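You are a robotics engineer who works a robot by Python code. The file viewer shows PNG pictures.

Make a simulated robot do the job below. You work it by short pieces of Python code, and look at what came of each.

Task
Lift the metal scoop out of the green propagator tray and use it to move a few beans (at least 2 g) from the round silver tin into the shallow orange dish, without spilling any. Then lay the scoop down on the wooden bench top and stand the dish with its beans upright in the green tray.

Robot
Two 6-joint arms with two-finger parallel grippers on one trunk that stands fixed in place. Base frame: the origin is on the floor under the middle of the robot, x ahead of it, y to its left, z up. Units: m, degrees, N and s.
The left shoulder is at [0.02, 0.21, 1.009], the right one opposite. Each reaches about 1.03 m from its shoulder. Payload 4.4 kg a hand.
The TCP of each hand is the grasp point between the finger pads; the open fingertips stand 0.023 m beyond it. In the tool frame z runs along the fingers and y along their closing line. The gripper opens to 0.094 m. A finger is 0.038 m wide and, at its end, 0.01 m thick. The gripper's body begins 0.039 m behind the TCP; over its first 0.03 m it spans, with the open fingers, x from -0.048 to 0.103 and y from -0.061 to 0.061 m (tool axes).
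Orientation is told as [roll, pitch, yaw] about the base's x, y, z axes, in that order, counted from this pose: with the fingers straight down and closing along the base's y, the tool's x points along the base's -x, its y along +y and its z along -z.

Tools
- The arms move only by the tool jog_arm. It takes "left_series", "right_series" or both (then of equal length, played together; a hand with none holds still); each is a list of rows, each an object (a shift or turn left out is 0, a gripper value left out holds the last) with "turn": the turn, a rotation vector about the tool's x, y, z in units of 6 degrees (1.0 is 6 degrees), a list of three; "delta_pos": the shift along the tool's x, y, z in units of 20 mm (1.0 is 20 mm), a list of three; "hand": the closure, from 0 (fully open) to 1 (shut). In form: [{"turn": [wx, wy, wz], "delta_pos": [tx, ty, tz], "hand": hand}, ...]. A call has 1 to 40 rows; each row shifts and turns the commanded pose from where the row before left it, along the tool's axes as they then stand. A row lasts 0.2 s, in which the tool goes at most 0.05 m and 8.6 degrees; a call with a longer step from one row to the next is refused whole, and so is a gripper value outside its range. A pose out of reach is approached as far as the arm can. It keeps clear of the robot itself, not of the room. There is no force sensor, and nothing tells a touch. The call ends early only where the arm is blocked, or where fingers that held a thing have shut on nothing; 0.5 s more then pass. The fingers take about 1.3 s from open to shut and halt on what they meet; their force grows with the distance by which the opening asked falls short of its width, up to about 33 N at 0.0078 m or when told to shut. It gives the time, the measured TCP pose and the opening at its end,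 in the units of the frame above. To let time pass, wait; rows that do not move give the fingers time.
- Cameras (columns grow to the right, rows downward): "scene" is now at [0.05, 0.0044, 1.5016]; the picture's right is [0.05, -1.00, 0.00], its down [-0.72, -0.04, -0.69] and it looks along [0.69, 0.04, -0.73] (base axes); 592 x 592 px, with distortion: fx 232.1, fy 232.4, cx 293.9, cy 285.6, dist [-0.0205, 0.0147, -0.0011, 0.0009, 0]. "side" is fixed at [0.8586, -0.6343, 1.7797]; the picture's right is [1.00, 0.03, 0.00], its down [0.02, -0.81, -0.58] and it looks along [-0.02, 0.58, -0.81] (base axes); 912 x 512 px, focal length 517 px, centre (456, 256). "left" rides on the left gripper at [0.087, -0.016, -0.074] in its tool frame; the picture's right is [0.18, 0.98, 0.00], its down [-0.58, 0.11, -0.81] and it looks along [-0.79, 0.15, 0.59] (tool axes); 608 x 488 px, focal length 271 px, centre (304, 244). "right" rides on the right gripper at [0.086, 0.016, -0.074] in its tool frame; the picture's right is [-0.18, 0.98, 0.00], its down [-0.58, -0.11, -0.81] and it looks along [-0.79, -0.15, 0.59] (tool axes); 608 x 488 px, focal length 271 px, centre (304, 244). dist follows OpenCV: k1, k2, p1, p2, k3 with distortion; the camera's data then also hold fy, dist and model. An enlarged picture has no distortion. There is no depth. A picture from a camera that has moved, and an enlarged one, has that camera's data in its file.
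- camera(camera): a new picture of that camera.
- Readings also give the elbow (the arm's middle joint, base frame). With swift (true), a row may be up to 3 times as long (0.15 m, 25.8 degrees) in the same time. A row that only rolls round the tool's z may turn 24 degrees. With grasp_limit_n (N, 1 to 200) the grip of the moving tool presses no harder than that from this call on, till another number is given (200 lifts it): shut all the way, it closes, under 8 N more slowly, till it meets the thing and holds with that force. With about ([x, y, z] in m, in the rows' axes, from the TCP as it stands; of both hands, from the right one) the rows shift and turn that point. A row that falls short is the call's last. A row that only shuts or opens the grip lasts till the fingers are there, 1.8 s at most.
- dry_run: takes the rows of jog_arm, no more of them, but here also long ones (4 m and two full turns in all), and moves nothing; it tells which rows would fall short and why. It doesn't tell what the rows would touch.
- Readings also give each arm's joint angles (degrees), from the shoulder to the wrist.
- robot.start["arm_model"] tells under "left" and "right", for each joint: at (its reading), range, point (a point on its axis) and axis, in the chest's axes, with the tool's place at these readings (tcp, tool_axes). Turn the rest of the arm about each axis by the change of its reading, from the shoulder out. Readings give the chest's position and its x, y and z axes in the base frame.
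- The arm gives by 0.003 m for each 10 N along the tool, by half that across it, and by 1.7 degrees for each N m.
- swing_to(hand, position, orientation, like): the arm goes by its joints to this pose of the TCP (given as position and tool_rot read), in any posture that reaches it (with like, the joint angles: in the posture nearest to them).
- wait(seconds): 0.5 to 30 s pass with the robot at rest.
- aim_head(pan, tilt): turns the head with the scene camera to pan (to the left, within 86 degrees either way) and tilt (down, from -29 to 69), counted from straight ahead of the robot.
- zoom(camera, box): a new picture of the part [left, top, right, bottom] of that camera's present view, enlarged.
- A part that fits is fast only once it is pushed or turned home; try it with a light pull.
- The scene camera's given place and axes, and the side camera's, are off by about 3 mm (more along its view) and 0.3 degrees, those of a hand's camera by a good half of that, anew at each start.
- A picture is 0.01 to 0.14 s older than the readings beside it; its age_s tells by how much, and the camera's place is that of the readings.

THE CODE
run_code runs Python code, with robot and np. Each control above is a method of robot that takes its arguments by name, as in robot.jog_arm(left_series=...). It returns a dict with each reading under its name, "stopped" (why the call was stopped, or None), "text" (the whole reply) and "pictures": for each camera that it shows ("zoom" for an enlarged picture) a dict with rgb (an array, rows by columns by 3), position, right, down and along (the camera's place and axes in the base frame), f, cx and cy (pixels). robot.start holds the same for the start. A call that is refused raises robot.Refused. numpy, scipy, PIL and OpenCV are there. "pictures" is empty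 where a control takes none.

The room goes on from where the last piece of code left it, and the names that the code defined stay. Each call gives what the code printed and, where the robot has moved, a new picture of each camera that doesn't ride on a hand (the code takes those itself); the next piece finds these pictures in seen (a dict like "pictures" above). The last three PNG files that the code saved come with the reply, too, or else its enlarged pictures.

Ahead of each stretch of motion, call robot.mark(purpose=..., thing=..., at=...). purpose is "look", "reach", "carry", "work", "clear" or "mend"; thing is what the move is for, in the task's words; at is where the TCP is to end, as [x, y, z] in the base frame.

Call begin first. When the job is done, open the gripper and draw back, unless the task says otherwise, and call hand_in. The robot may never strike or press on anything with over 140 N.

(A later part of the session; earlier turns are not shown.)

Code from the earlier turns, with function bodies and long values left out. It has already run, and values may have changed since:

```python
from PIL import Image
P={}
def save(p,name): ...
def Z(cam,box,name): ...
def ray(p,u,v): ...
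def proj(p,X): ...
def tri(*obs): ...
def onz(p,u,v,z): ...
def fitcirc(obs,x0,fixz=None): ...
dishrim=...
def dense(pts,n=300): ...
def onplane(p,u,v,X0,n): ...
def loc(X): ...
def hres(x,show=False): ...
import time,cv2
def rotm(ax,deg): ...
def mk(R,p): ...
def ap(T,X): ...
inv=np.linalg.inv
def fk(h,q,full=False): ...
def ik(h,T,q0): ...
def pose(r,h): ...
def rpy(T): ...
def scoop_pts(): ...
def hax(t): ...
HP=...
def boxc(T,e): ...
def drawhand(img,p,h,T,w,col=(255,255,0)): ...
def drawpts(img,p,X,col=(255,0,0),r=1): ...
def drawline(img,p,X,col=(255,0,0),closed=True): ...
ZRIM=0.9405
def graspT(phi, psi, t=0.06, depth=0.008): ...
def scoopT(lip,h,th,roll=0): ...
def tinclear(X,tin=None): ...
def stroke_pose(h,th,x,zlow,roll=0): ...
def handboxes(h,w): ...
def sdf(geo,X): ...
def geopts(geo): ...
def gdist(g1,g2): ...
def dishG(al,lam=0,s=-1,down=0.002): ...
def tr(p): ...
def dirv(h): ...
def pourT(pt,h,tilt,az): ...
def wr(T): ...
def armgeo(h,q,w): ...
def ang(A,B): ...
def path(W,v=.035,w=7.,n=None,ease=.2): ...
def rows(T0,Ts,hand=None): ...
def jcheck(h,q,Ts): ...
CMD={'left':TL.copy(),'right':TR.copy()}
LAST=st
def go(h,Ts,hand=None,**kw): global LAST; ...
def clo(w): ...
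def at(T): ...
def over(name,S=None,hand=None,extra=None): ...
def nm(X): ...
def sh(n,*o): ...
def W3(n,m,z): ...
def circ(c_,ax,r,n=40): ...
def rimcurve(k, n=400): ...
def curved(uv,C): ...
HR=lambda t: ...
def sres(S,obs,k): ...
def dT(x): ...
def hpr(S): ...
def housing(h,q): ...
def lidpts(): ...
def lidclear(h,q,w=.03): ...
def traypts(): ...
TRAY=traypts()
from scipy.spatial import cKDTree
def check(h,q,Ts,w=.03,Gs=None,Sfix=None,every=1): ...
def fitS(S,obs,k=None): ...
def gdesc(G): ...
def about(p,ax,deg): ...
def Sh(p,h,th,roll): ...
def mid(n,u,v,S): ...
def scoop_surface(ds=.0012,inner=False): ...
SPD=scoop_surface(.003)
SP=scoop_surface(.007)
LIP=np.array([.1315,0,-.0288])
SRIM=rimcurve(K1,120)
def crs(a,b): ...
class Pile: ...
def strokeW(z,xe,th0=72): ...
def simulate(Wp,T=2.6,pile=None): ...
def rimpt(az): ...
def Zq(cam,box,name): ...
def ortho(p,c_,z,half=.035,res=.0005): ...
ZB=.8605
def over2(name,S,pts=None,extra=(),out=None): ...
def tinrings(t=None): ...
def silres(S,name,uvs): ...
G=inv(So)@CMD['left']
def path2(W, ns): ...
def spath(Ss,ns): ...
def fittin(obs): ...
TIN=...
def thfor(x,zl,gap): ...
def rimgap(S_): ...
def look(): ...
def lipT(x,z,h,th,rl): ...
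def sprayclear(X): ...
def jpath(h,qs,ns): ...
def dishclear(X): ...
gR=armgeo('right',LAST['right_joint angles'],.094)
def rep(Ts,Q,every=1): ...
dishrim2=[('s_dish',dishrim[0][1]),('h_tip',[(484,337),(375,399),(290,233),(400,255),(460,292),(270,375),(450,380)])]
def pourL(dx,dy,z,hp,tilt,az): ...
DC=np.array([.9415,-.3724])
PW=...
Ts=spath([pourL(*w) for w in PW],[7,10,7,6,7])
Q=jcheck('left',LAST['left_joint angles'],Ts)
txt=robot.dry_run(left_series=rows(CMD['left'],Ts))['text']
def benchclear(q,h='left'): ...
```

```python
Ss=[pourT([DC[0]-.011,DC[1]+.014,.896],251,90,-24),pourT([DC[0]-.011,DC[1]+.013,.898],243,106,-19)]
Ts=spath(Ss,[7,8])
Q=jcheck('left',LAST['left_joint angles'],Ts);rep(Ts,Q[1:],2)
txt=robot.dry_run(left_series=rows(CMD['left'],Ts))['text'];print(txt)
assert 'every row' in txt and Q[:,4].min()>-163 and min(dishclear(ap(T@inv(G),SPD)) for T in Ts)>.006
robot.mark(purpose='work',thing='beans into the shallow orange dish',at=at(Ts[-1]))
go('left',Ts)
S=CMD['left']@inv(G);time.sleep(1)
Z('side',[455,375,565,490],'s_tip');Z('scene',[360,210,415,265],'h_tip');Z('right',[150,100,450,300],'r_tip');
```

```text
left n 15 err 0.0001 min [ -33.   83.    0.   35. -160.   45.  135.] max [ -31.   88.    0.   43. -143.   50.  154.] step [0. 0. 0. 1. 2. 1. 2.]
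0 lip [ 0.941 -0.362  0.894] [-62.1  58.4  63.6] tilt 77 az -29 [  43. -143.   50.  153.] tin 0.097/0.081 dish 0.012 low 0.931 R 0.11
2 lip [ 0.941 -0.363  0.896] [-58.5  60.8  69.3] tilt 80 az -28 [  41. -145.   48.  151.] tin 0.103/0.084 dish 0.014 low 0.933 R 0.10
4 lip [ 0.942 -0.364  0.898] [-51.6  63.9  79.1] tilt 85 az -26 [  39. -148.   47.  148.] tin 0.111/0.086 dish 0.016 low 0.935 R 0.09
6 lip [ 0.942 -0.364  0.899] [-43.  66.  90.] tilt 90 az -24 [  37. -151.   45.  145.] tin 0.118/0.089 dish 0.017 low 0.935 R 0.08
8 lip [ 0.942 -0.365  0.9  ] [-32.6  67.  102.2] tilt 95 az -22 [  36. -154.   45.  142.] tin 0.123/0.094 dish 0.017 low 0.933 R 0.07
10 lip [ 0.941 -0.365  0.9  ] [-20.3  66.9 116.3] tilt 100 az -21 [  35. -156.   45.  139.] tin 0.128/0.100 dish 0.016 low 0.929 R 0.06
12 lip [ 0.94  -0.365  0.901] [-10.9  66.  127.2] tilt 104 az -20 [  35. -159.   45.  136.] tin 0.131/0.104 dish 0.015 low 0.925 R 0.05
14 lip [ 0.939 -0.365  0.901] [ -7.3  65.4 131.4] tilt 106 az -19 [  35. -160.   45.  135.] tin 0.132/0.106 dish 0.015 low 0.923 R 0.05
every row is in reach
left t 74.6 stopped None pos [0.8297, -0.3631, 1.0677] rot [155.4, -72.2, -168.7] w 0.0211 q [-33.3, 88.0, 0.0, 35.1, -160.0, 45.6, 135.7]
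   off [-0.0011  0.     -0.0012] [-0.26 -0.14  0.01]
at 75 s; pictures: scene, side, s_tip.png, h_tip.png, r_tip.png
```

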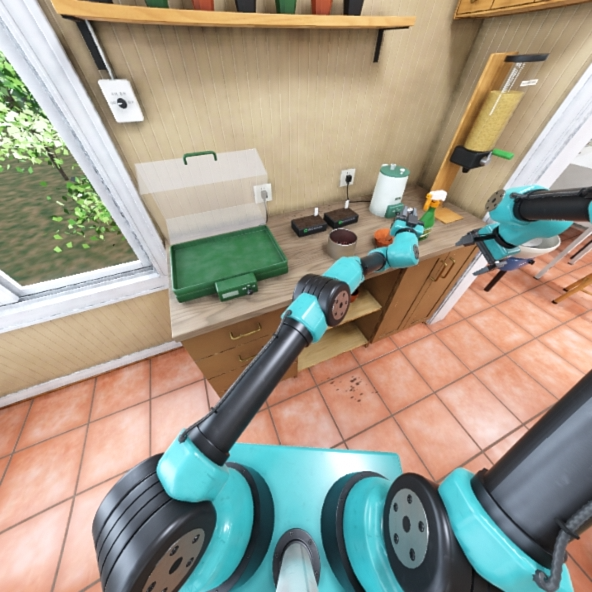

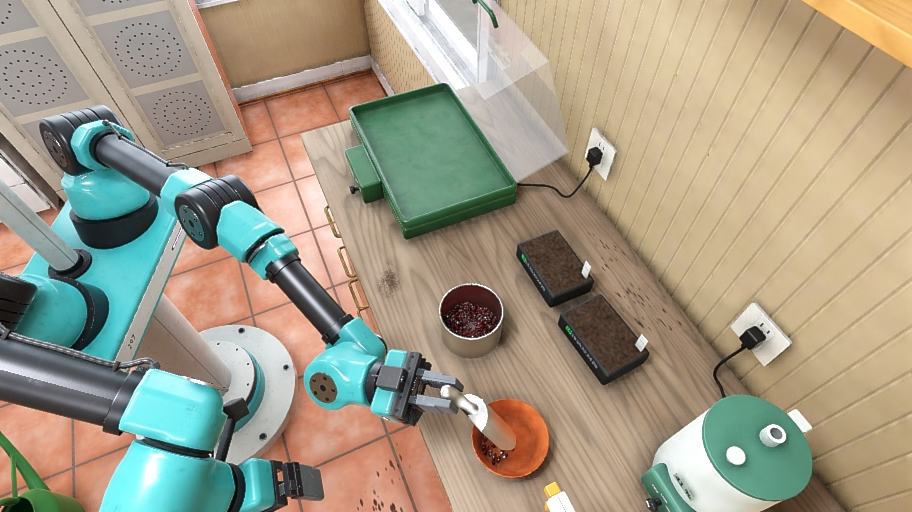

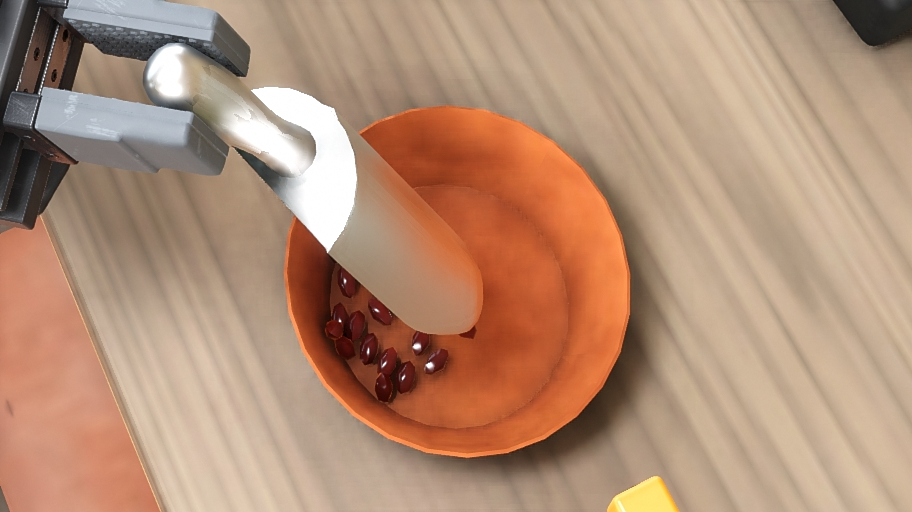

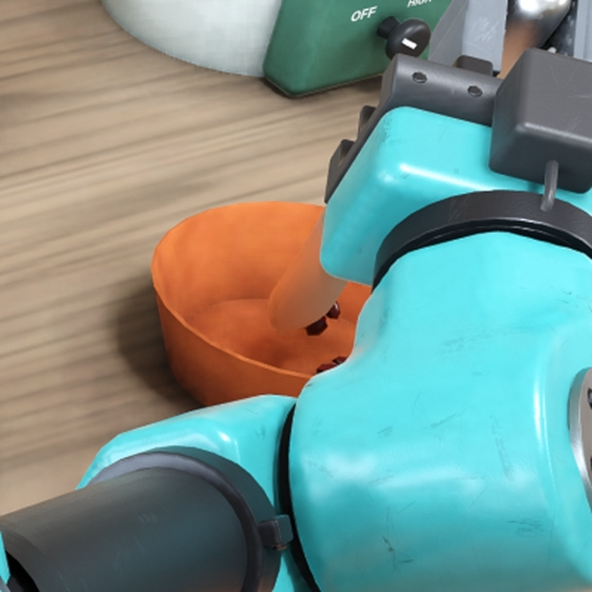

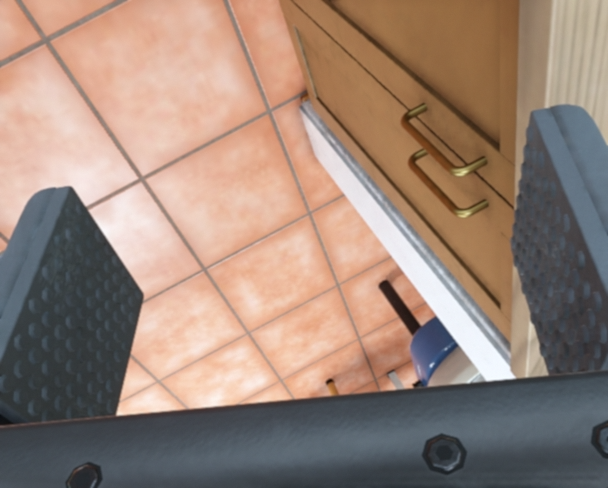

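```python
P['r1']=robot.camera(camera='right')['pictures']['right'];save(P['r1'],'r1');u,v=proj('r1',ap(S,LIP));print(u,v)
if 0<u<608 and 0<v<488: Z('right',[max(0,u-60),max(0,v-60),min(608,u+60),min(488,v+60)],'r_tip')
```

```text
604.3084707630929 -90.94631901041254
at 75 s; pictures: r1.png
```

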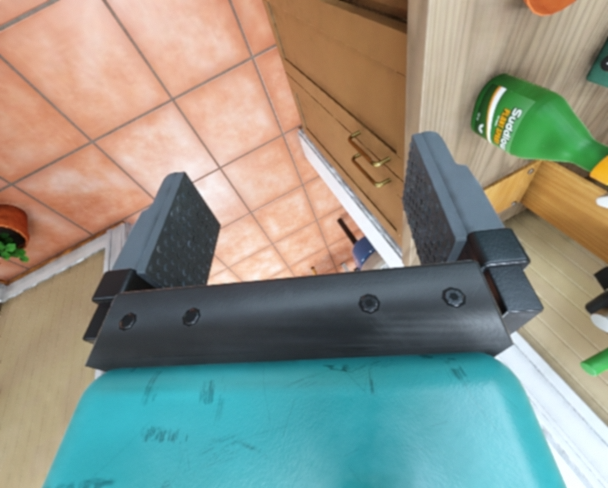

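```python
STUCK=np.array([[.1377,.0004,-.0205],[.1268,.0263,-.0145],[.1197,.0326,-.0185],[.1325,-.0081,-.0131]])+[0,-.003,0]
Zq('side',[478,420,528,470],'s_b');Zq('scene',[372,228,396,252],'h_b')
i1=over2('s_b',S,SRIM);drawpts(i1,P['s_b'],ap(S,STUCK),(0,255,0),4);Image.fromarray(i1).save('s_b.png')
i2=over2('h_b',S,SRIM);drawpts(i2,P['h_b'],ap(S,STUCK),(0,255,0),4);Image.fromarray(i2).save('h_b.png')
```

```text
at 75 s; pictures: s_b.png, h_b.png
```

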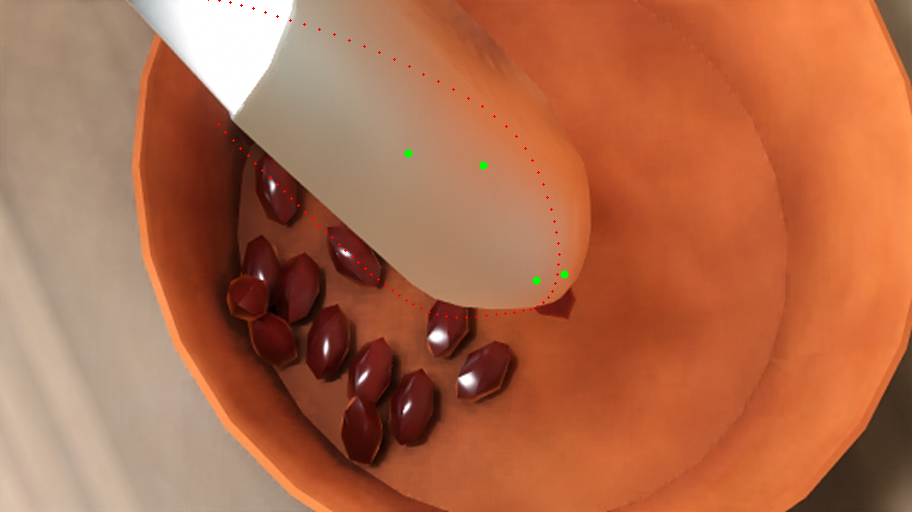

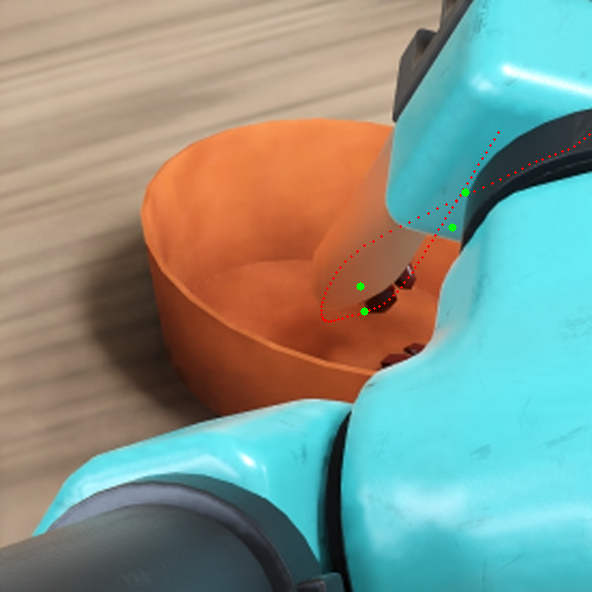

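```python
Ss=[pourL(-.002,.009,.905,253,86,-25),pourL(-.004,.014,.918,264,58,-28)]
Ts=spath(Ss,[5,6])
Q=jcheck('left',LAST['left_joint angles'],Ts)
txt=robot.dry_run(left_series=rows(CMD['left'],Ts))['text'];print(txt)
assert 'every row' in txt and min(dishclear(ap(T@inv(G),SPD)) for T in Ts)>.006
robot.mark(purpose='carry',thing='metal scoop',at=at(Ts[-1]))
go('left',Ts)
S=CMD['left']@inv(G)
Z('side',[460,385,560,485],'s_tip');Z('scene',[360,210,415,265],'h_tip');Z('left',[230,0,470,270],'l4z');
```

```text
left n 11 err 0.0000 min [ -33.   81.    0.   35. -160.   45.  136.] max [ -31.   88.    0.   42. -124.   46.  153.] step [0. 1. 0. 1. 6. 0. 3.]
every row is in reach
left t 77.5 stopped None pos [0.8858, -0.2453, 1.0762] rot [-82.2, -53.0, 87.4] w 0.0211 q [-31.3, 80.6, 0.0, 42.8, -123.7, 45.5, 152.6]
   off [-0.0022 -0.0003  0.001 ] [ 0.06 -0.06  0.06]
at 78 s; pictures: scene, side, s_tip.png, h_tip.png, l4z.png
```

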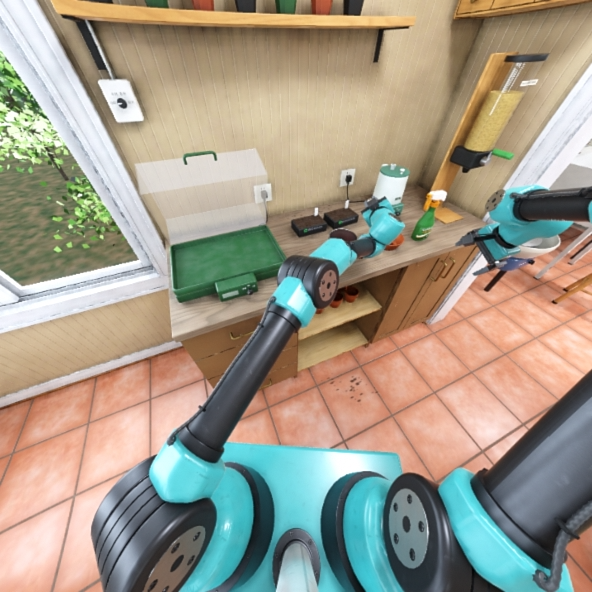

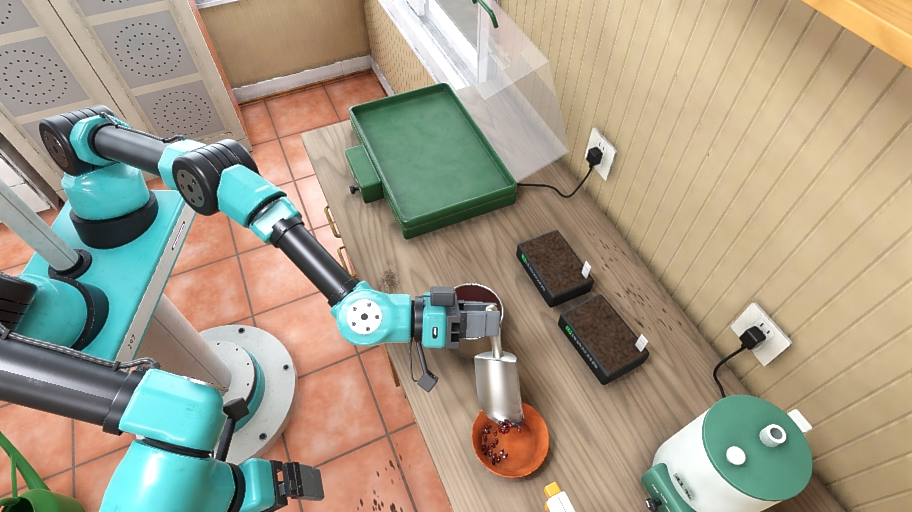

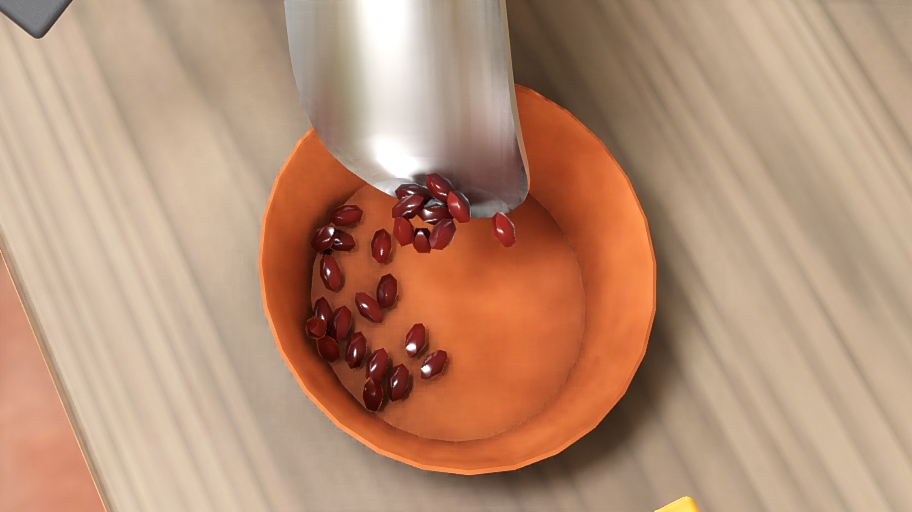

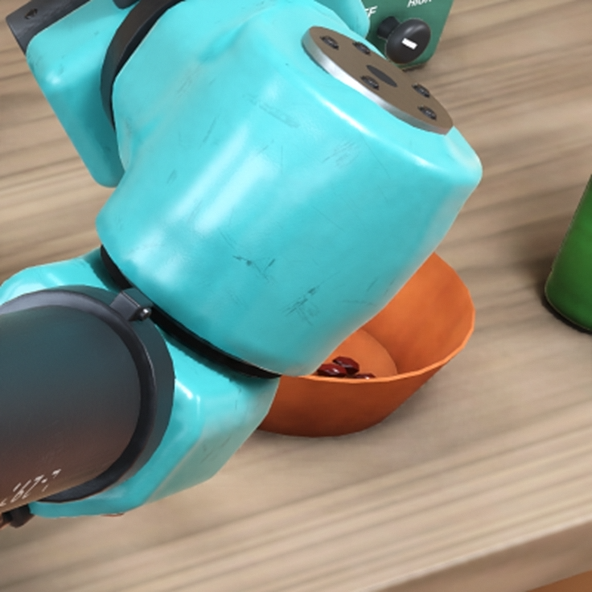

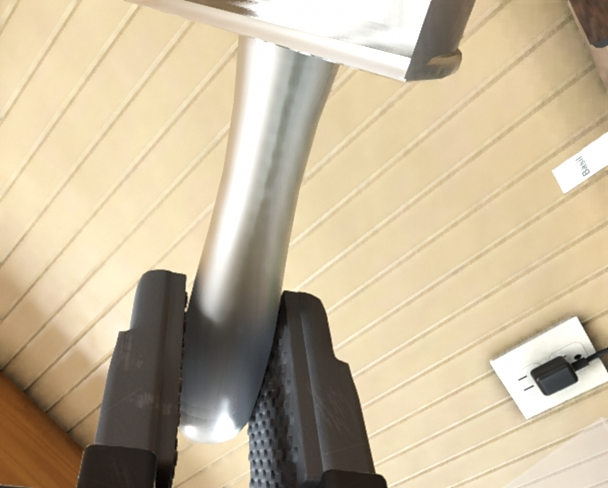

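```python
EXIT=np.array([.13,-.012,-.006])
def exitT(p,hp,tilt,az):
    S_=pourT([0,0,0],hp,tilt,az);S_[:3,3]+=np.asarray(p)-ap(S_,EXIT);return S_
for nme,p,seed in [('dish',[DC[0]-.024,DC[1]+.014,.89],[-33,88,0,35,-160,45,130.]),('tin',[TIN[0],TIN[1],.935],[-27,75,0,65,-140,70,120.])]:
  for tilt in (120,128,136,145):
    best=[]
    for az in (20,10,0,-5,-10,-15,-20,-30):
        for hp in (range(205,260,3) if nme=='dish' else range(210,290,10)):
            S_=exitT(p,hp,tilt,az)
            if wr(S_@G)>.87: continue
            q,e=ik('left',S_@G,seed)
            if e<1e-3 and q[3]>22 and q[5]>15 and q[4]>-162: best.append((az,hp,*q[3:].round().astype(int).tolist(),round(float(gdist(armgeo('left',q,.021),gR)),2),round(float(benchclear(q)),3)))
    print(nme,tilt,best)
Z('side',[485,412,525,442],'s_b');
```

```text
dish 120 [(-10, 232, 22, -159, 39, 117, 0.03, 0.063), (-15, 241, 27, -162, 46, 121, 0.03, 0.058)]
dish 128 []
dish 136 []
dish 145 []
tin 120 [(20, 210, 46, -122, 48, 75, 0.11, 0.131), (10, 210, 71, -155, 47, 108, 0.15, 0.126), (10, 220, 63, -140, 52, 98, 0.12, 0.126), (10, 230, 49, -128, 57, 86, 0.1, 0.126), (0, 230, 73, -155, 58, 114, 0.15, 0.118), (0, 240, 64, -143, 63, 105, 0.12, 0.118), (0, 250, 50, -132, 67, 94, 0.1, 0.118), (-5, 240, 74, -155, 64, 117, 0.15, 0.113), (-5, 250, 65, -143, 68, 108, 0.12, 0.113), (-5, 260, 50, -133, 72, 97, 0.1, 0.113), (-10, 250, 74, -155, 71, 119, 0.15, 0.108), (-10, 260, 65, -144, 74, 110, 0.12, 0.108), (-10, 270, 49, -135, 76, 99, 0.1, 0.105), (-15, 260, 74, -154, 77, 120, 0.15, 0.101), (-15, 270, 64, -144, 80, 111, 0.12, 0.1), (-15, 280, 47, -136, 81, 100, 0.1, 0.094), (-20, 270, 74, -154, 83, 121, 0.15, 0.091), (-20, 280, 62, -145, 85, 113, 0.12, 0.089)]
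tin 128 [(20, 210, 47, -129, 53, 76, 0.1, 0.113), (10, 210, 72, -159, 54, 106, 0.15, 0.109), (10, 220, 63, -146, 58, 96, 0.12, 0.109), (10, 230, 48, -133, 61, 84, 0.1, 0.109), (0, 230, 73, -159, 64, 110, 0.15, 0.102), (0, 240, 63, -147, 67, 101, 0.12, 0.102), (0, 250, 47, -136, 69, 90, 0.1, 0.101), (-5, 240, 73, -159, 69, 112, 0.15, 0.097), (-5, 250, 63, -148, 71, 103, 0.12, 0.097), (-5, 260, 46, -138, 73, 92, 0.1, 0.093), (-10, 250, 73, -159, 74, 114, 0.15, 0.092), (-10, 260, 62, -148, 76, 105, 0.12, 0.091), (-10, 270, 44, -139, 76, 93, 0.1, 0.084), (-15, 260, 73, -159, 79, 115, 0.16, 0.084), (-15, 270, 61, -149, 81, 106, 0.13, 0.082), (-15, 280, 42, -141, 80, 94, 0.1, 0.074), (-20, 270, 72, -159, 84, 116, 0.16, 0.075), (-20, 280, 59, -150, 85, 107, 0.13, 0.072)]
tin 136 [(20, 210, 47, -136, 58, 76, 0.1, 0.095), (10, 220, 63, -151, 63, 93, 0.12, 0.091), (10, 230, 46, -139, 64, 81, 0.1, 0.089), (0, 240, 62, -152, 70, 97, 0.13, 0.085), (0, 250, 44, -141, 70, 85, 0.1, 0.078), (-5, 250, 61, -152, 74, 98, 0.13, 0.079), (-5, 260, 42, -143, 73, 86, 0.1, 0.071), (-10, 260, 60, -153, 78, 99, 0.13, 0.071), (-10, 270, 40, -144, 76, 87, 0.1, 0.063), (-15, 270, 59, -154, 81, 100, 0.13, 0.063), (-15, 280, 36, -145, 78, 87, 0.1, 0.055), (-20, 280, 57, -155, 85, 101, 0.13, 0.054)]
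tin 145 [(20, 210, 45, -144, 62, 74, 0.11, 0.068), (10, 220, 62, -157, 67, 89, 0.13, 0.069), (10, 230, 43, -145, 66, 77, 0.11, 0.062), (0, 240, 60, -157, 73, 92, 0.13, 0.06), (0, 250, 40, -147, 71, 80, 0.11, 0.052), (-5, 250, 59, -158, 76, 93, 0.13, 0.055), (-5, 260, 38, -148, 73, 81, 0.11, 0.046), (-10, 260, 58, -159, 79, 94, 0.13, 0.049), (-10, 270, 35, -149, 74, 81, 0.11, 0.04), (-15, 270, 56, -159, 81, 94, 0.13, 0.041), (-15, 280, 30, -150, 75, 81, 0.11, 0.032), (-20, 280, 54, -160, 84, 94, 0.13, 0.034)]
at 78 s; pictures: s_b.png
```

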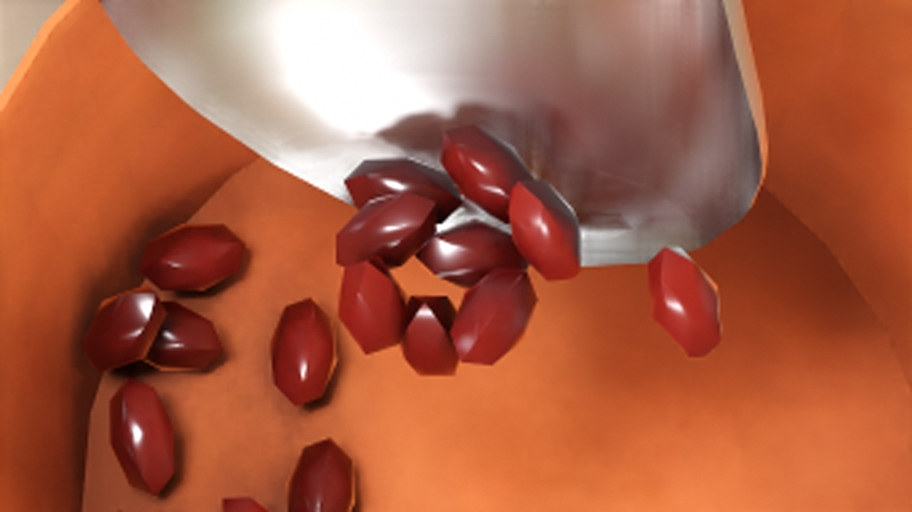

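```python
FR=SRIM[SRIM[:,0]>.07];PROX=np.r_[SPD,np.concatenate([np.c_[FR[:,0]+.008,FR[:,1]*1.05,FR[:,2]*k] for k in (0,.5,1)])]
u=dirv(245)
Ss=[pourL(-.012,.045,.966,262,58,-25),exitT([TIN[0]+.014,TIN[1]-.045,.978],256,60,-15),exitT([TIN[0],TIN[1]+.002,.955],250,72,-8),exitT([*(TIN-.004*u[:2]),.926],246,100,-4),exitT([*(TIN-.012*u[:2]),.922],246,138,-3)]
Ts=[x@inv(tr(EXIT))@G for x in path2([CMD['left']@inv(G)@tr(EXIT)]+[x@tr(EXIT) for x in Ss],[5,8,5,7,10])]
Q=jcheck('left',LAST['left_joint angles'],Ts)
def tinsurf(X):
    r=np.hypot(*(X[:,:2]-TIN).T);return np.hypot(np.maximum(np.abs(r-.05875)-.00125,0),np.maximum(X[:,2]-ZRIM,0)).min()
c1=[tinsurf(ap(T@inv(G),PROX)) for T in Ts];c2=[dishclear(ap(T@inv(G),PROX)) for T in Ts]
c3=[min(sdf(armgeo('left',q,.021),tinrings()[0]).min(),benchclear(q),gdist(armgeo('left',q,.021),gR)) for q in Q]
print(np.round(c1,3),min(c2),np.round(c3,3))
txt=robot.dry_run(left_series=rows(CMD['left'],Ts))['text'];print(txt)
assert 'every row' in txt and min(c1)>.008 and min(c2)>.01 and min(c3)>.02
robot.mark(purpose='work',thing='leftover beans back into the round silver tin',at=at(Ts[-1]))
go('left',Ts)
S=CMD['left']@inv(G);time.sleep(1)
Z('side',[420,270,520,370],'s_tip');Z('scene',[318,210,372,264],'h_tip');Z('side',[460,385,560,485],'s_d2');
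```

```text
left n 35 err 0.0001 min [ -31.   57.    0.   43. -155.   39.   98.] max [ -23.   81.    0.   72. -120.   73.  153.] step [1. 2. 0. 3. 2. 3. 4.]
[0.09  0.095 0.099 0.101 0.098 0.09  0.078 0.064 0.048 0.033 0.024 0.02  0.022 0.025 0.027 0.026 0.025 0.022 0.019 0.017 0.014 0.012 0.011 0.01
 0.01  0.009 0.008 0.008 0.008 0.007 0.007 0.006 0.006 0.005 0.005] 0.028371380047393494 [0.084 0.089 0.102 0.117 0.127 0.132 0.134 0.131 0.126 0.123 0.121 0.122 0.123 0.124 0.124 0.122 0.119 0.116 0.112 0.108 0.102 0.096 0.09  0.084
 0.079 0.076 0.074 0.071 0.068 0.066 0.064 0.062 0.062 0.061 0.061 0.06 ]
every row is in reach
Traceback (most recent call last):
  File "code62", line 13, in <module>
    assert 'every row' in txt and min(c1)>.008 and min(c2)>.01 and min(c3)>.02
           ^^^^^^^^^^^^^^^^^^^^^^^^^^^^^^^^^^^^^^^^^^^^^^^^^^^^^^^^^^^^^^^^^^^
AssertionError
at 78 s; pictures: scene, side
```

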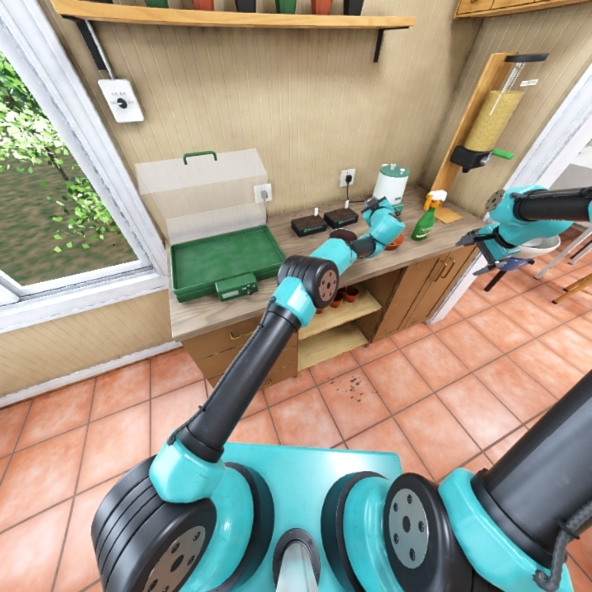

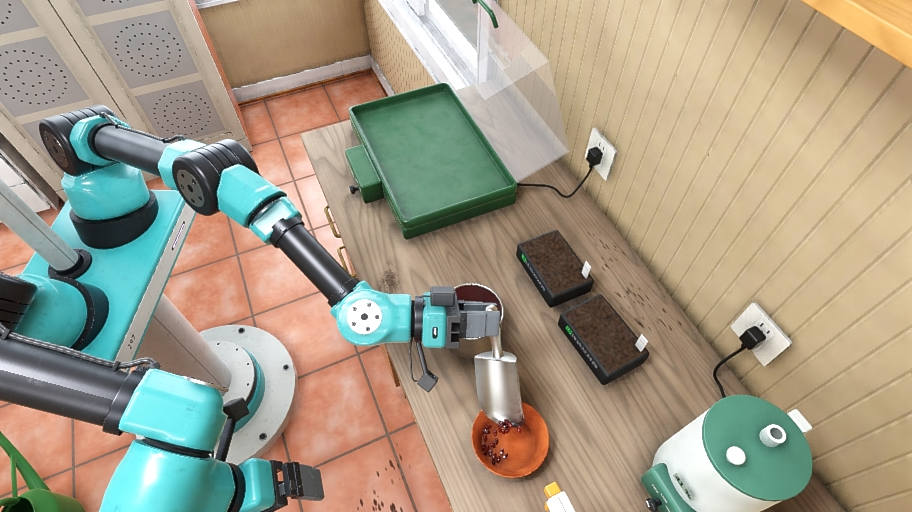

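```python
EXIT=np.array([.13,0,-.006])
Ss=[pourL(-.012,.045,.966,262,58,-25),exitT([TIN[0]+.016,TIN[1]-.045,.978],256,60,-15),exitT([TIN[0],TIN[1]+.002,.955],250,72,-8),exitT([*(TIN-.004*u[:2]),.926],246,100,-4),exitT([*(TIN-.012*u[:2]),.922],246,138,-3)]
Ts=[x@inv(tr(EXIT))@G for x in path2([CMD['left']@inv(G)@tr(EXIT)]+[x@tr(EXIT) for x in Ss],[5,8,5,7,10])]
Q=jcheck('left',LAST['left_joint angles'],Ts)
c1=[tinsurf(ap(T@inv(G),PROX)) for T in Ts];c2=[dishclear(ap(T@inv(G),PROX)) for T in Ts]
c3=[min(sdf(armgeo('left',q,.021),tinrings()[0]).min(),benchclear(q),gdist(armgeo('left',q,.021),gR)) for q in Q]
print(min(c1),min(c2),min(c3))
txt=robot.dry_run(left_series=rows(CMD['left'],Ts))['text'];print(txt)
assert 'every row' in txt and min(c1)>.008 and min(c2)>.01 and min(c3)>.02
robot.mark(purpose='work',thing='leftover beans back into the round silver tin',at=at(Ts[-1]))
go('left',Ts)
S=CMD['left']@inv(G);time.sleep(1)
Z('side',[420,270,520,370],'s_tip');Z('scene',[318,210,372,264],'h_tip');Z('side',[460,385,560,485],'s_d2');
```

```text
left n 35 err 0.0001 min [ -32.   56.    0.   43. -155.   40.   99.] max [ -23.   81.    0.   76. -120.   76.  153.] step [1. 2. 0. 4. 2. 3. 4.]
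0.010700750473926707 0.028478978423828922 0.06472953261142333
every row is in reach
left t 85.2 stopped None pos [0.7885, -0.2645, 1.0481] rot [117.9, -42.5, -108.1] w 0.0211 q [-31.3, 76.7, 0.0, 66.0, -155.1, 75.5, 99.0]
   off [-0.0015 -0.0004 -0.0014] [-0.06  0.   -0.27]
at 85 s; pictures: scene, side, s_tip.png, h_tip.png, s_d2.png
```

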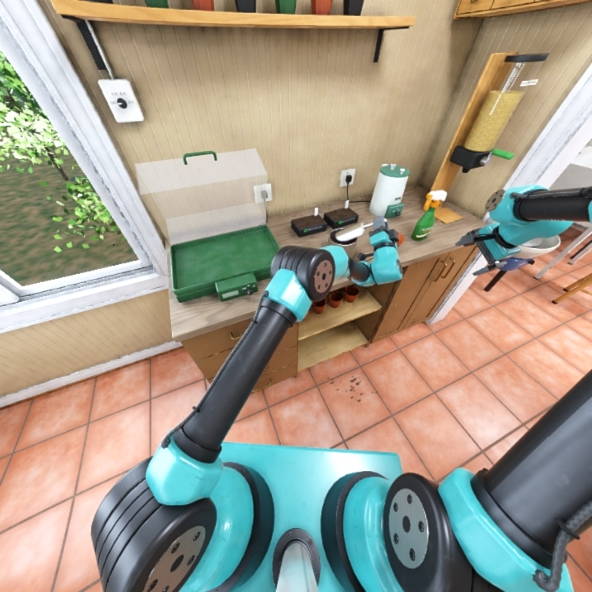

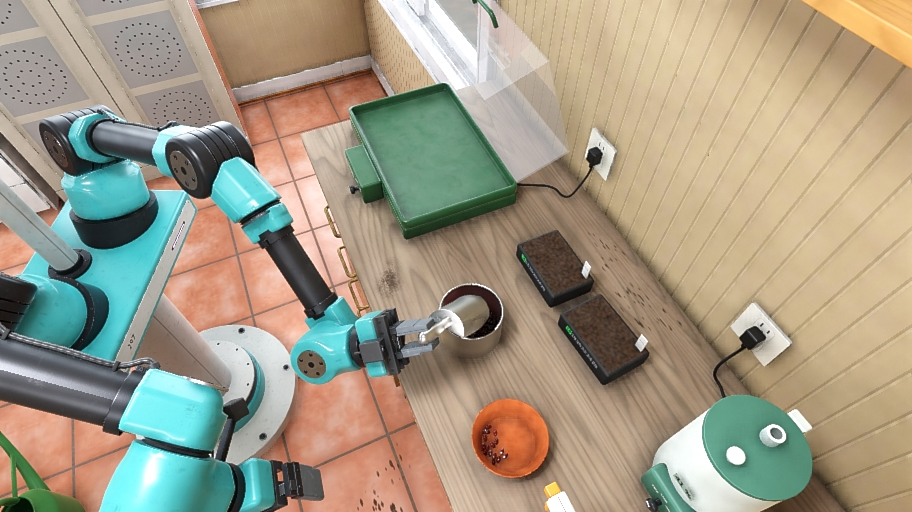

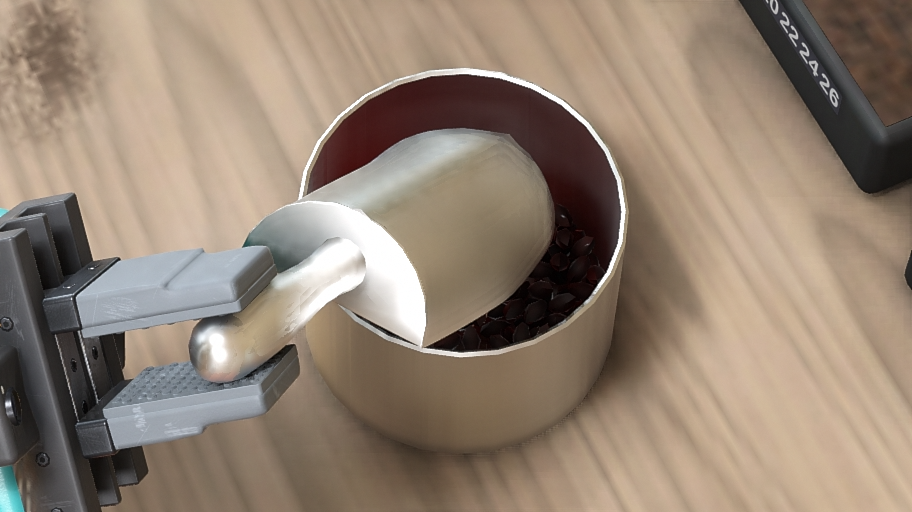

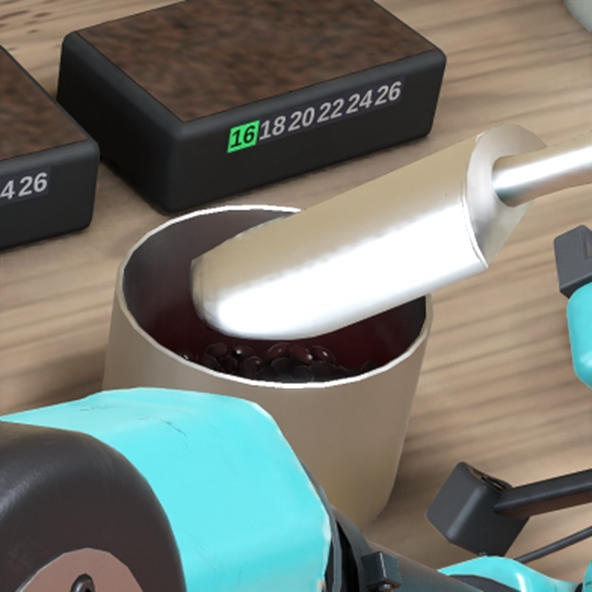

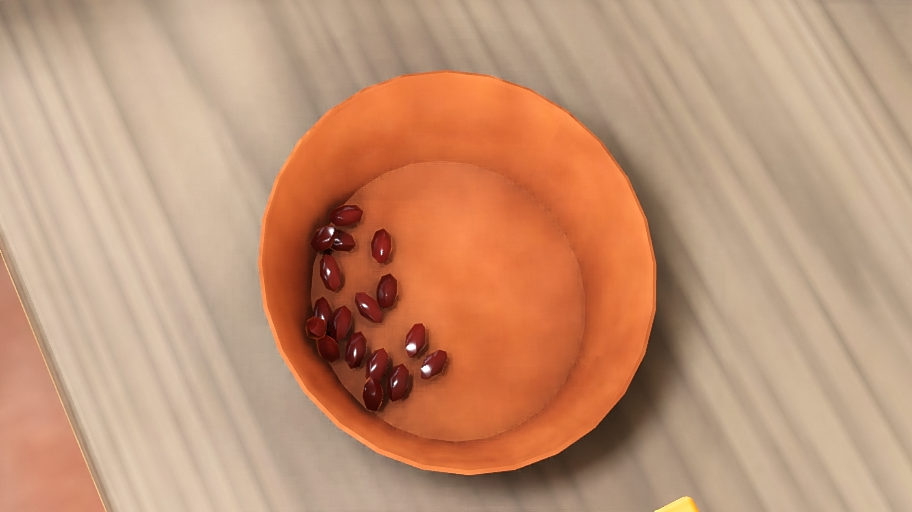

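```python
Ss=[exitT([*(TIN-.004*u[:2]),.94],247,100,-3),exitT([TIN[0],TIN[1],.98],256,48,4)]
Ts=[x@inv(tr(EXIT))@G for x in path2([CMD['left']@inv(G)@tr(EXIT)]+[x@tr(EXIT) for x in Ss],[7,10])]
Q=jcheck('left',LAST['left_joint angles'],Ts)
assert min(tinsurf(ap(T@inv(G),PROX)) for T in Ts)>.008
robot.mark(purpose='carry',thing='metal scoop',at=at(Ts[-1]))
go('left',Ts)
S=CMD['left']@inv(G)
Z('side',[420,230,530,365],'s_tip');Z('scene',[318,205,372,259],'h_tip');Z('left',[230,0,470,270],'l4z');
```

```text
left n 17 err 0.0001 min [ -32.   58.    0.   63. -155.   39.   99.] max [-24.  77.   0.  70. -86.  76. 122.] step [1. 2. 0. 1. 6. 4. 3.]
left t 89.1 stopped None pos [0.8943, -0.0277, 1.129] rot [-41.2, -45.3, 60.3] w 0.0211 q [-24.1, 58.4, 0.0, 63.1, -85.5, 38.9, 118.7]
   off [-0.0015 -0.0004 -0.0001] [-0.04  0.18  0.26]
at 89 s; pictures: scene, side, s_tip.png, h_tip.png, l4z.png
```

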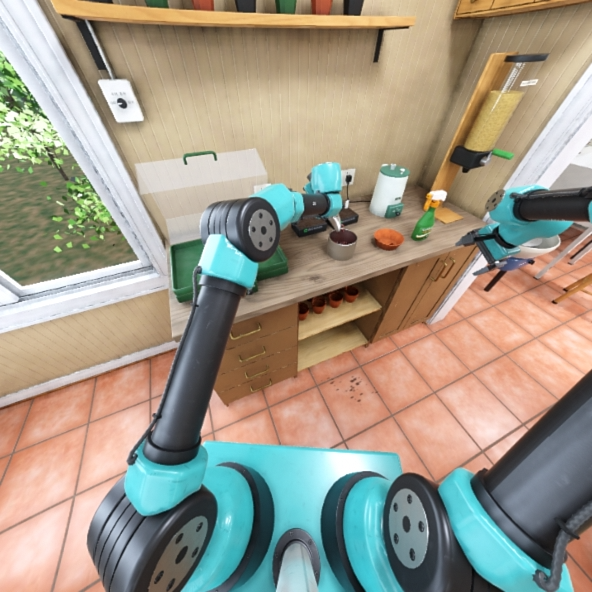

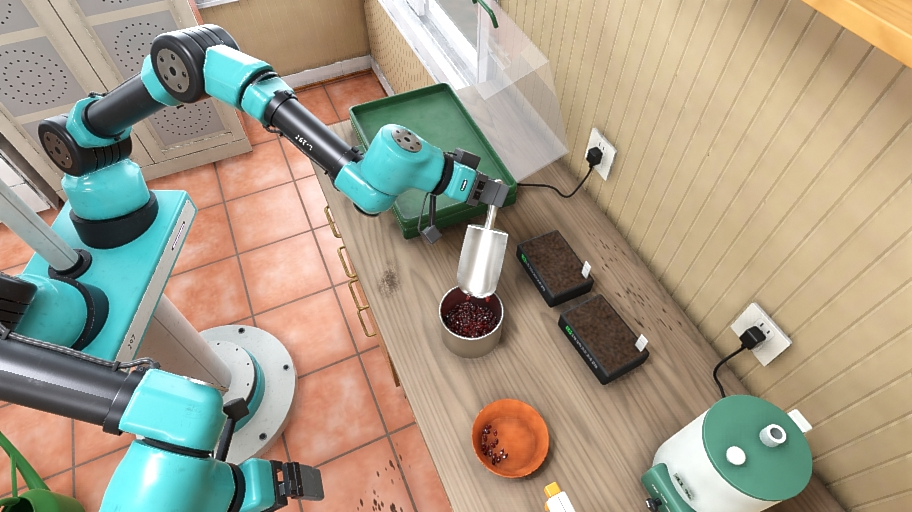

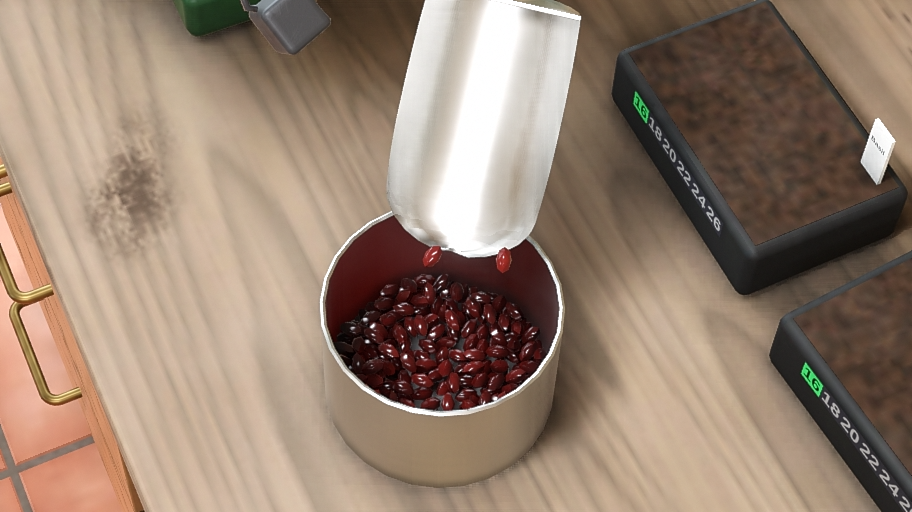

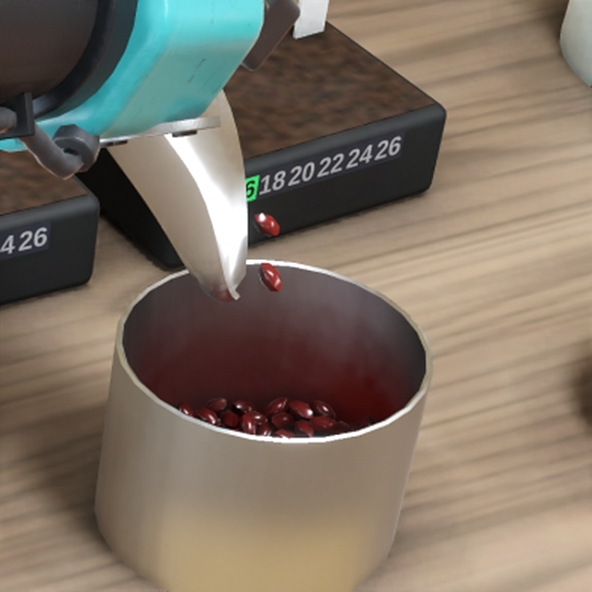

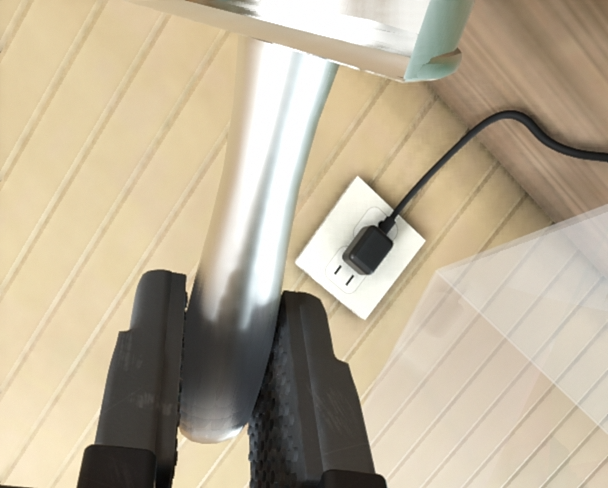

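```python
def layS(n,m,h,dz=0,th=.3,rl=-10):
    S_=Sh(W3(n,m,.9),h,th,rl);S_[2,3]+=ZB+dz-ap(S_,SPD)[:,2].min();return S_
TRAYW=np.concatenate([TRAY-[0,0,d] for d in (0,.02,.04)]);tw=cKDTree(TRAYW)
res=[]
for h in (240,250,260,270,280,290):
    for n in np.arange(.64,.83,.015):
        for m in np.arange(.22,.38,.015):
            S_=layS(n,m,h);X=ap(S_,np.r_[SP,HP]);edge=nm(X)[:,0].min()-.555;dt=np.hypot(*(X[:,:2]-TIN).T).min()-.06;dtr=tw.query(X)[0].min()
            if min(edge,dt,dtr)<.02: continue
            q,e=ik('left',S_@G,[-12,55,0,90,-50,20,130.])
            if e>1e-3: continue
            dh=min(sdf((armgeo('left',q,.032)[0],[]),TRAYW).min(),sdf(housing('left',q),TRAYW).min()-.008)
            res.append((round(float(min(edge*.7,dt,dtr,dh)),3),h,round(float(n),3),round(float(m),3),np.round([edge,dt,dtr,dh],3).tolist(),q[3:].round().tolist()))
res.sort(reverse=True)
for r_ in res[:14]: print(r_)
```

```text
(-0.012, 240, 0.745, 0.355, [0.021, 0.023, 0.077, -0.012], [90.0, -78.0, -7.0, 135.0])
(-0.013, 240, 0.82, 0.31, [0.096, 0.03, 0.032, -0.013], [62.0, 20.0, 23.0, 37.0])
(-0.013, 240, 0.805, 0.325, [0.081, 0.02, 0.047, -0.013], [64.0, 20.0, 21.0, 38.0])
(-0.013, 240, 0.805, 0.31, [0.081, 0.035, 0.032, -0.013], [66.0, 21.0, 21.0, 36.0])
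(-0.013, 240, 0.79, 0.325, [0.066, 0.026, 0.047, -0.013], [68.0, 21.0, 19.0, 38.0])
(-0.013, 240, 0.79, 0.31, [0.066, 0.04, 0.032, -0.013], [69.0, 23.0, 19.0, 35.0])
(-0.013, 240, 0.775, 0.34, [0.051, 0.02, 0.062, -0.013], [69.0, 20.0, 17.0, 40.0])
(-0.013, 240, 0.775, 0.325, [0.051, 0.034, 0.047, -0.013], [71.0, 22.0, 17.0, 37.0])
(-0.013, 240, 0.775, 0.31, [0.051, 0.046, 0.032, -0.013], [73.0, 24.0, 17.0, 34.0])
(-0.013, 240, 0.76, 0.34, [0.036, 0.028, 0.062, -0.013], [72.0, 21.0, 15.0, 39.0])
(-0.013, 240, 0.76, 0.325, [0.036, 0.04, 0.047, -0.013], [74.0, 23.0, 15.0, 36.0])
(-0.013, 240, 0.76, 0.31, [0.036, 0.054, 0.032, -0.013], [93.0, -81.0, -9.0, 135.0])
(-0.013, 240, 0.745, 0.34, [0.021, 0.036, 0.062, -0.013], [92.0, -74.0, -7.0, 130.0])
(-0.013, 240, 0.745, 0.325, [0.021, 0.048, 0.047, -0.013], [93.0, -71.0, -8.0, 127.0])
at 89 s; pictures: none, as the robot has not moved
```

```python
SEED=np.array([[.9724,.0344],[1.0371,-.0951],[1.0495,-.1408],[1.1229,-.2596]]);SEEDP=np.concatenate([np.linspace(SEED[0],SEED[1],30),np.linspace(SEED[2],SEED[3],30)]);sd=cKDTree(SEEDP)
res={}
for rl in (-11,-16):
  for h in list(range(190,240,5))+list(range(250,310,10)):
    for n in np.arange(.60,.86,.01):
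        for m in np.arange(.15,.56,.01):
            S_=Sh(W3(n,m,ZB+.0285),h,.3,rl);X=ap(S_,np.r_[SP,HP]);edge=nm(X)[:,0].min()-.555;dt=min(np.hypot(*(X[:,:2]-TIN).T).min()-.06,np.hypot(*(X[:,:2]-DC).T).min()-.065)
            if min(edge-.01,dt)<.015 or wr(S_@G)>.845: continue
            dtr=min(tw.query(X)[0].min(),sd.query(X[:,:2])[0].min()-.01)
            if dtr<.015: continue
            q,e=ik('left',S_@G,[-12,70,0,50,20,50,30.] if h<245 else [-15,60,0,75,-50,25,130.])
            if e>1e-3 or q[5]<12 or q[3]<22 or q[6]>168: continue
            dh=min(sdf((armgeo('left',q,.032)[0],[]),TRAYW).min(),sdf(housing('left',q),TRAYW).min()-.008)
            r_=(round(float(min(edge*.5,dt,dtr,dh)),3),rl,h,round(float(n),3),round(float(m),3),np.round([edge,dt,dtr,dh],3).tolist(),q[3:].round().tolist())
            if r_>res.get((rl,h),((-9,),))[0]: res[rl,h]=(r_,q)
for k,(r_,q) in res.items(): print(r_,'lid %.3f'%lidclear('left',q))
```

```text
(-0.012, -11, 190, 0.77, 0.35, [0.027, 0.093, 0.023, -0.012], [25.0, 26.0, 77.0, 4.0]) lid 0.035
(-0.007, -11, 195, 0.78, 0.36, [0.034, 0.076, 0.04, -0.007], [24.0, 26.0, 74.0, 8.0]) lid 0.036
(0.005, -11, 200, 0.78, 0.38, [0.031, 0.05, 0.069, 0.005], [25.0, 25.0, 68.0, 12.0]) lid 0.045
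(0.015, -11, 205, 0.78, 0.4, [0.03, 0.024, 0.073, 0.02], [26.0, 24.0, 63.0, 17.0]) lid 0.054
(0.018, -11, 210, 0.79, 0.4, [0.04, 0.018, 0.063, 0.021], [29.0, 24.0, 59.0, 20.0]) lid 0.057
(0.014, -11, 215, 0.81, 0.39, [0.061, 0.017, 0.043, 0.014], [28.0, 22.0, 56.0, 24.0]) lid 0.053
(0.005, -11, 220, 0.81, 0.38, [0.064, 0.016, 0.046, 0.005], [38.0, 22.0, 48.0, 26.0]) lid 0.067
(0.004, -11, 225, 0.77, 0.38, [0.028, 0.018, 0.085, 0.004], [55.0, 24.0, 34.0, 27.0]) lid 0.115
(-0.003, -11, 230, 0.77, 0.37, [0.033, 0.018, 0.089, -0.003], [60.0, 23.0, 29.0, 31.0]) lid 0.120
(-0.007, -11, 235, 0.85, 0.3, [0.119, 0.048, 0.024, -0.007], [52.0, 20.0, 34.0, 33.0]) lid 0.056
(-0.011, -11, 250, 0.85, 0.3, [0.142, 0.018, 0.02, -0.011], [63.0, 5.0, 18.0, 59.0]) lid 0.067
(-0.006, -16, 190, 0.77, 0.35, [0.028, 0.093, 0.024, -0.006], [24.0, 21.0, 78.0, 7.0]) lid 0.033
(-0.007, -16, 195, 0.78, 0.35, [0.034, 0.086, 0.031, -0.007], [26.0, 21.0, 74.0, 10.0]) lid 0.035
(0.007, -16, 200, 0.78, 0.37, [0.031, 0.06, 0.06, 0.007], [27.0, 20.0, 69.0, 15.0]) lid 0.042
(0.015, -16, 205, 0.79, 0.38, [0.04, 0.045, 0.064, 0.015], [24.0, 19.0, 67.0, 20.0]) lid 0.042
(0.02, -16, 210, 0.79, 0.39, [0.04, 0.028, 0.063, 0.024], [28.0, 18.0, 61.0, 24.0]) lid 0.050
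(0.02, -16, 215, 0.79, 0.39, [0.041, 0.02, 0.063, 0.023], [35.0, 18.0, 54.0, 28.0]) lid 0.062
(0.014, -16, 220, 0.81, 0.38, [0.063, 0.016, 0.046, 0.014], [34.0, 16.0, 52.0, 32.0]) lid 0.058
(0.012, -16, 225, 0.77, 0.38, [0.027, 0.018, 0.085, 0.012], [54.0, 16.0, 38.0, 35.0]) lid 0.105
(0.004, -16, 230, 0.77, 0.37, [0.032, 0.018, 0.089, 0.004], [59.0, 14.0, 32.0, 41.0]) lid 0.116
(-0.003, -16, 235, 0.77, 0.36, [0.038, 0.017, 0.084, -0.003], [63.0, 11.0, 27.0, 47.0]) lid 0.120
(-0.01, -16, 250, 0.85, 0.3, [0.142, 0.018, 0.02, -0.01], [60.0, -2.0, 24.0, 66.0]) lid 0.062
at 89 s; pictures: none, as the robot has not moved
```

```python
LAYP=(.788,.396,209)
M1=Sh(W3(.775,.375,1.06),232,21,-21);M2=Sh(W3(.78,.39,.96),212,6,-16);M3=layS(*LAYP,dz=.008,rl=-13)
Ts=path([CMD['left']]+[x@G for x in (M1,M2,M3)],v=.022,w=5.5)
q=check('left',LAST['left_joint angles'],Ts,w=.021,Gs=G,every=2);Q=jcheck('left',LAST['left_joint angles'],Ts)
c1=min(tinsurf(ap(T@inv(G),PROX)) for T in Ts);c2=min(lidclear('left',q) for q in Q);c3=min(min(sdf((armgeo('left',q,.021)[0],[]),TRAYW).min(),sdf(housing('left',q),TRAYW).min()-.008) for q in Q)
txt=robot.dry_run(left_series=rows(CMD['left'],Ts))['text'];print(txt,c1,c2,c3)
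assert 'every row' in txt and c1>.012 and c2>.03 and c3>.015 and np.abs(np.diff(Q,axis=0)).max()<16
robot.mark(purpose='carry',thing='metal scoop',at=at(layS(*LAYP,rl=-13)@G))
go('left',Ts)
S=CMD['left']@inv(G)
Z('side',[380,230,500,320],'s_sc');Z('scene',[285,225,345,285],'h_sc');Z('left',[230,0,470,270],'l4z');
```

```text
0 [0.792 0.417 1.129] q[ 64. -85.  38. 118.] e0.000 lid 0.131 tray 0.208 low 1.089 | s-tray 0.218 s-low 0.960 s-tin 0.039 [-106.7   47.2   -5.2]
 2 [0.785 0.403 1.123] q[ 65. -75.  37. 112.] e0.000 lid 0.120 tray 0.200 low 1.085 | s-tray 0.206 s-low 0.964 s-tin 0.030 [-111.3   42.4  -10.4]
 4 [0.776 0.382 1.107] q[ 67. -57.  35.  98.] e0.000 lid 0.105 tray 0.183 low 1.069 | s-tray 0.184 s-low 0.967 s-tin 0.028 [-118.3   33.8  -16.9]
 6 [0.771 0.369 1.083] q[ 64. -35.  36.  80.] e0.000 lid 0.098 tray 0.160 low 1.046 | s-tray 0.161 s-low 0.967 s-tin 0.041 [-124.9   24.9  -20.5]
 8 [0.771 0.368 1.052] q[ 59. -15.  39.  59.] e0.000 lid 0.090 tray 0.130 low 1.016 | s-tray 0.142 s-low 0.958 s-tin 0.048 [-132.1   17.2  -20.7]
10 [0.774 0.373 1.016] q[51.  2. 45. 40.] e0.000 lid 0.063 tray 0.095 low 0.981 | s-tray 0.123 s-low 0.940 s-tin 0.041 [-140.6   11.6  -18.9]
12 [0.78  0.379 0.974] q[42. 13. 52. 28.] e0.000 lid 0.051 tray 0.062 low 0.940 | s-tray 0.106 s-low 0.915 s-tin 0.028 [-147.5    6.6  -16.3]
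14 [0.785 0.383 0.933] q[34. 19. 58. 23.] e0.000 lid 0.050 tray 0.037 low 0.899 | s-tray 0.100 s-low 0.888 s-tin 0.028 [-150.3    2.5  -14.2]
16 [0.789 0.385 0.909] q[29. 21. 61. 22.] e0.000 lid 0.050 tray 0.030 low 0.875 | s-tray 0.101 s-low 0.871 s-tin 0.027 [-151.     0.5  -13.1]
17 [0.79  0.385 0.906] q[28. 21. 61. 22.] e0.000 lid 0.051 tray 0.028 low 0.871 | s-tray 0.102 s-low 0.869 s-tin 0.026 [-151.     0.3  -13. ]
left n 18 err 0.0000 min [-24.  53.   0.  28. -86.  35.  22.] max [-11.  76.   0.  67.  21.  61. 119.] step [ 1.  3.  0.  5. 11.  4. 10.]
every row is in reach 0.023818842568090637 0.04974423244071413 0.02794297795309542
left t 93.3 stopped None pos [0.8779, 0.0007, 0.9057] rot [-43.2, 2.5, 19.5] w 0.0212 q [-11.2, 76.2, 0.0, 28.4, 21.6, 60.9, 21.3]
   off [-0.0008 -0.0008  0.    ] [-0.02 -0.19 -0.15]
at 93 s; pictures: scene, side, s_sc.png, h_sc.png, l4z.png
```

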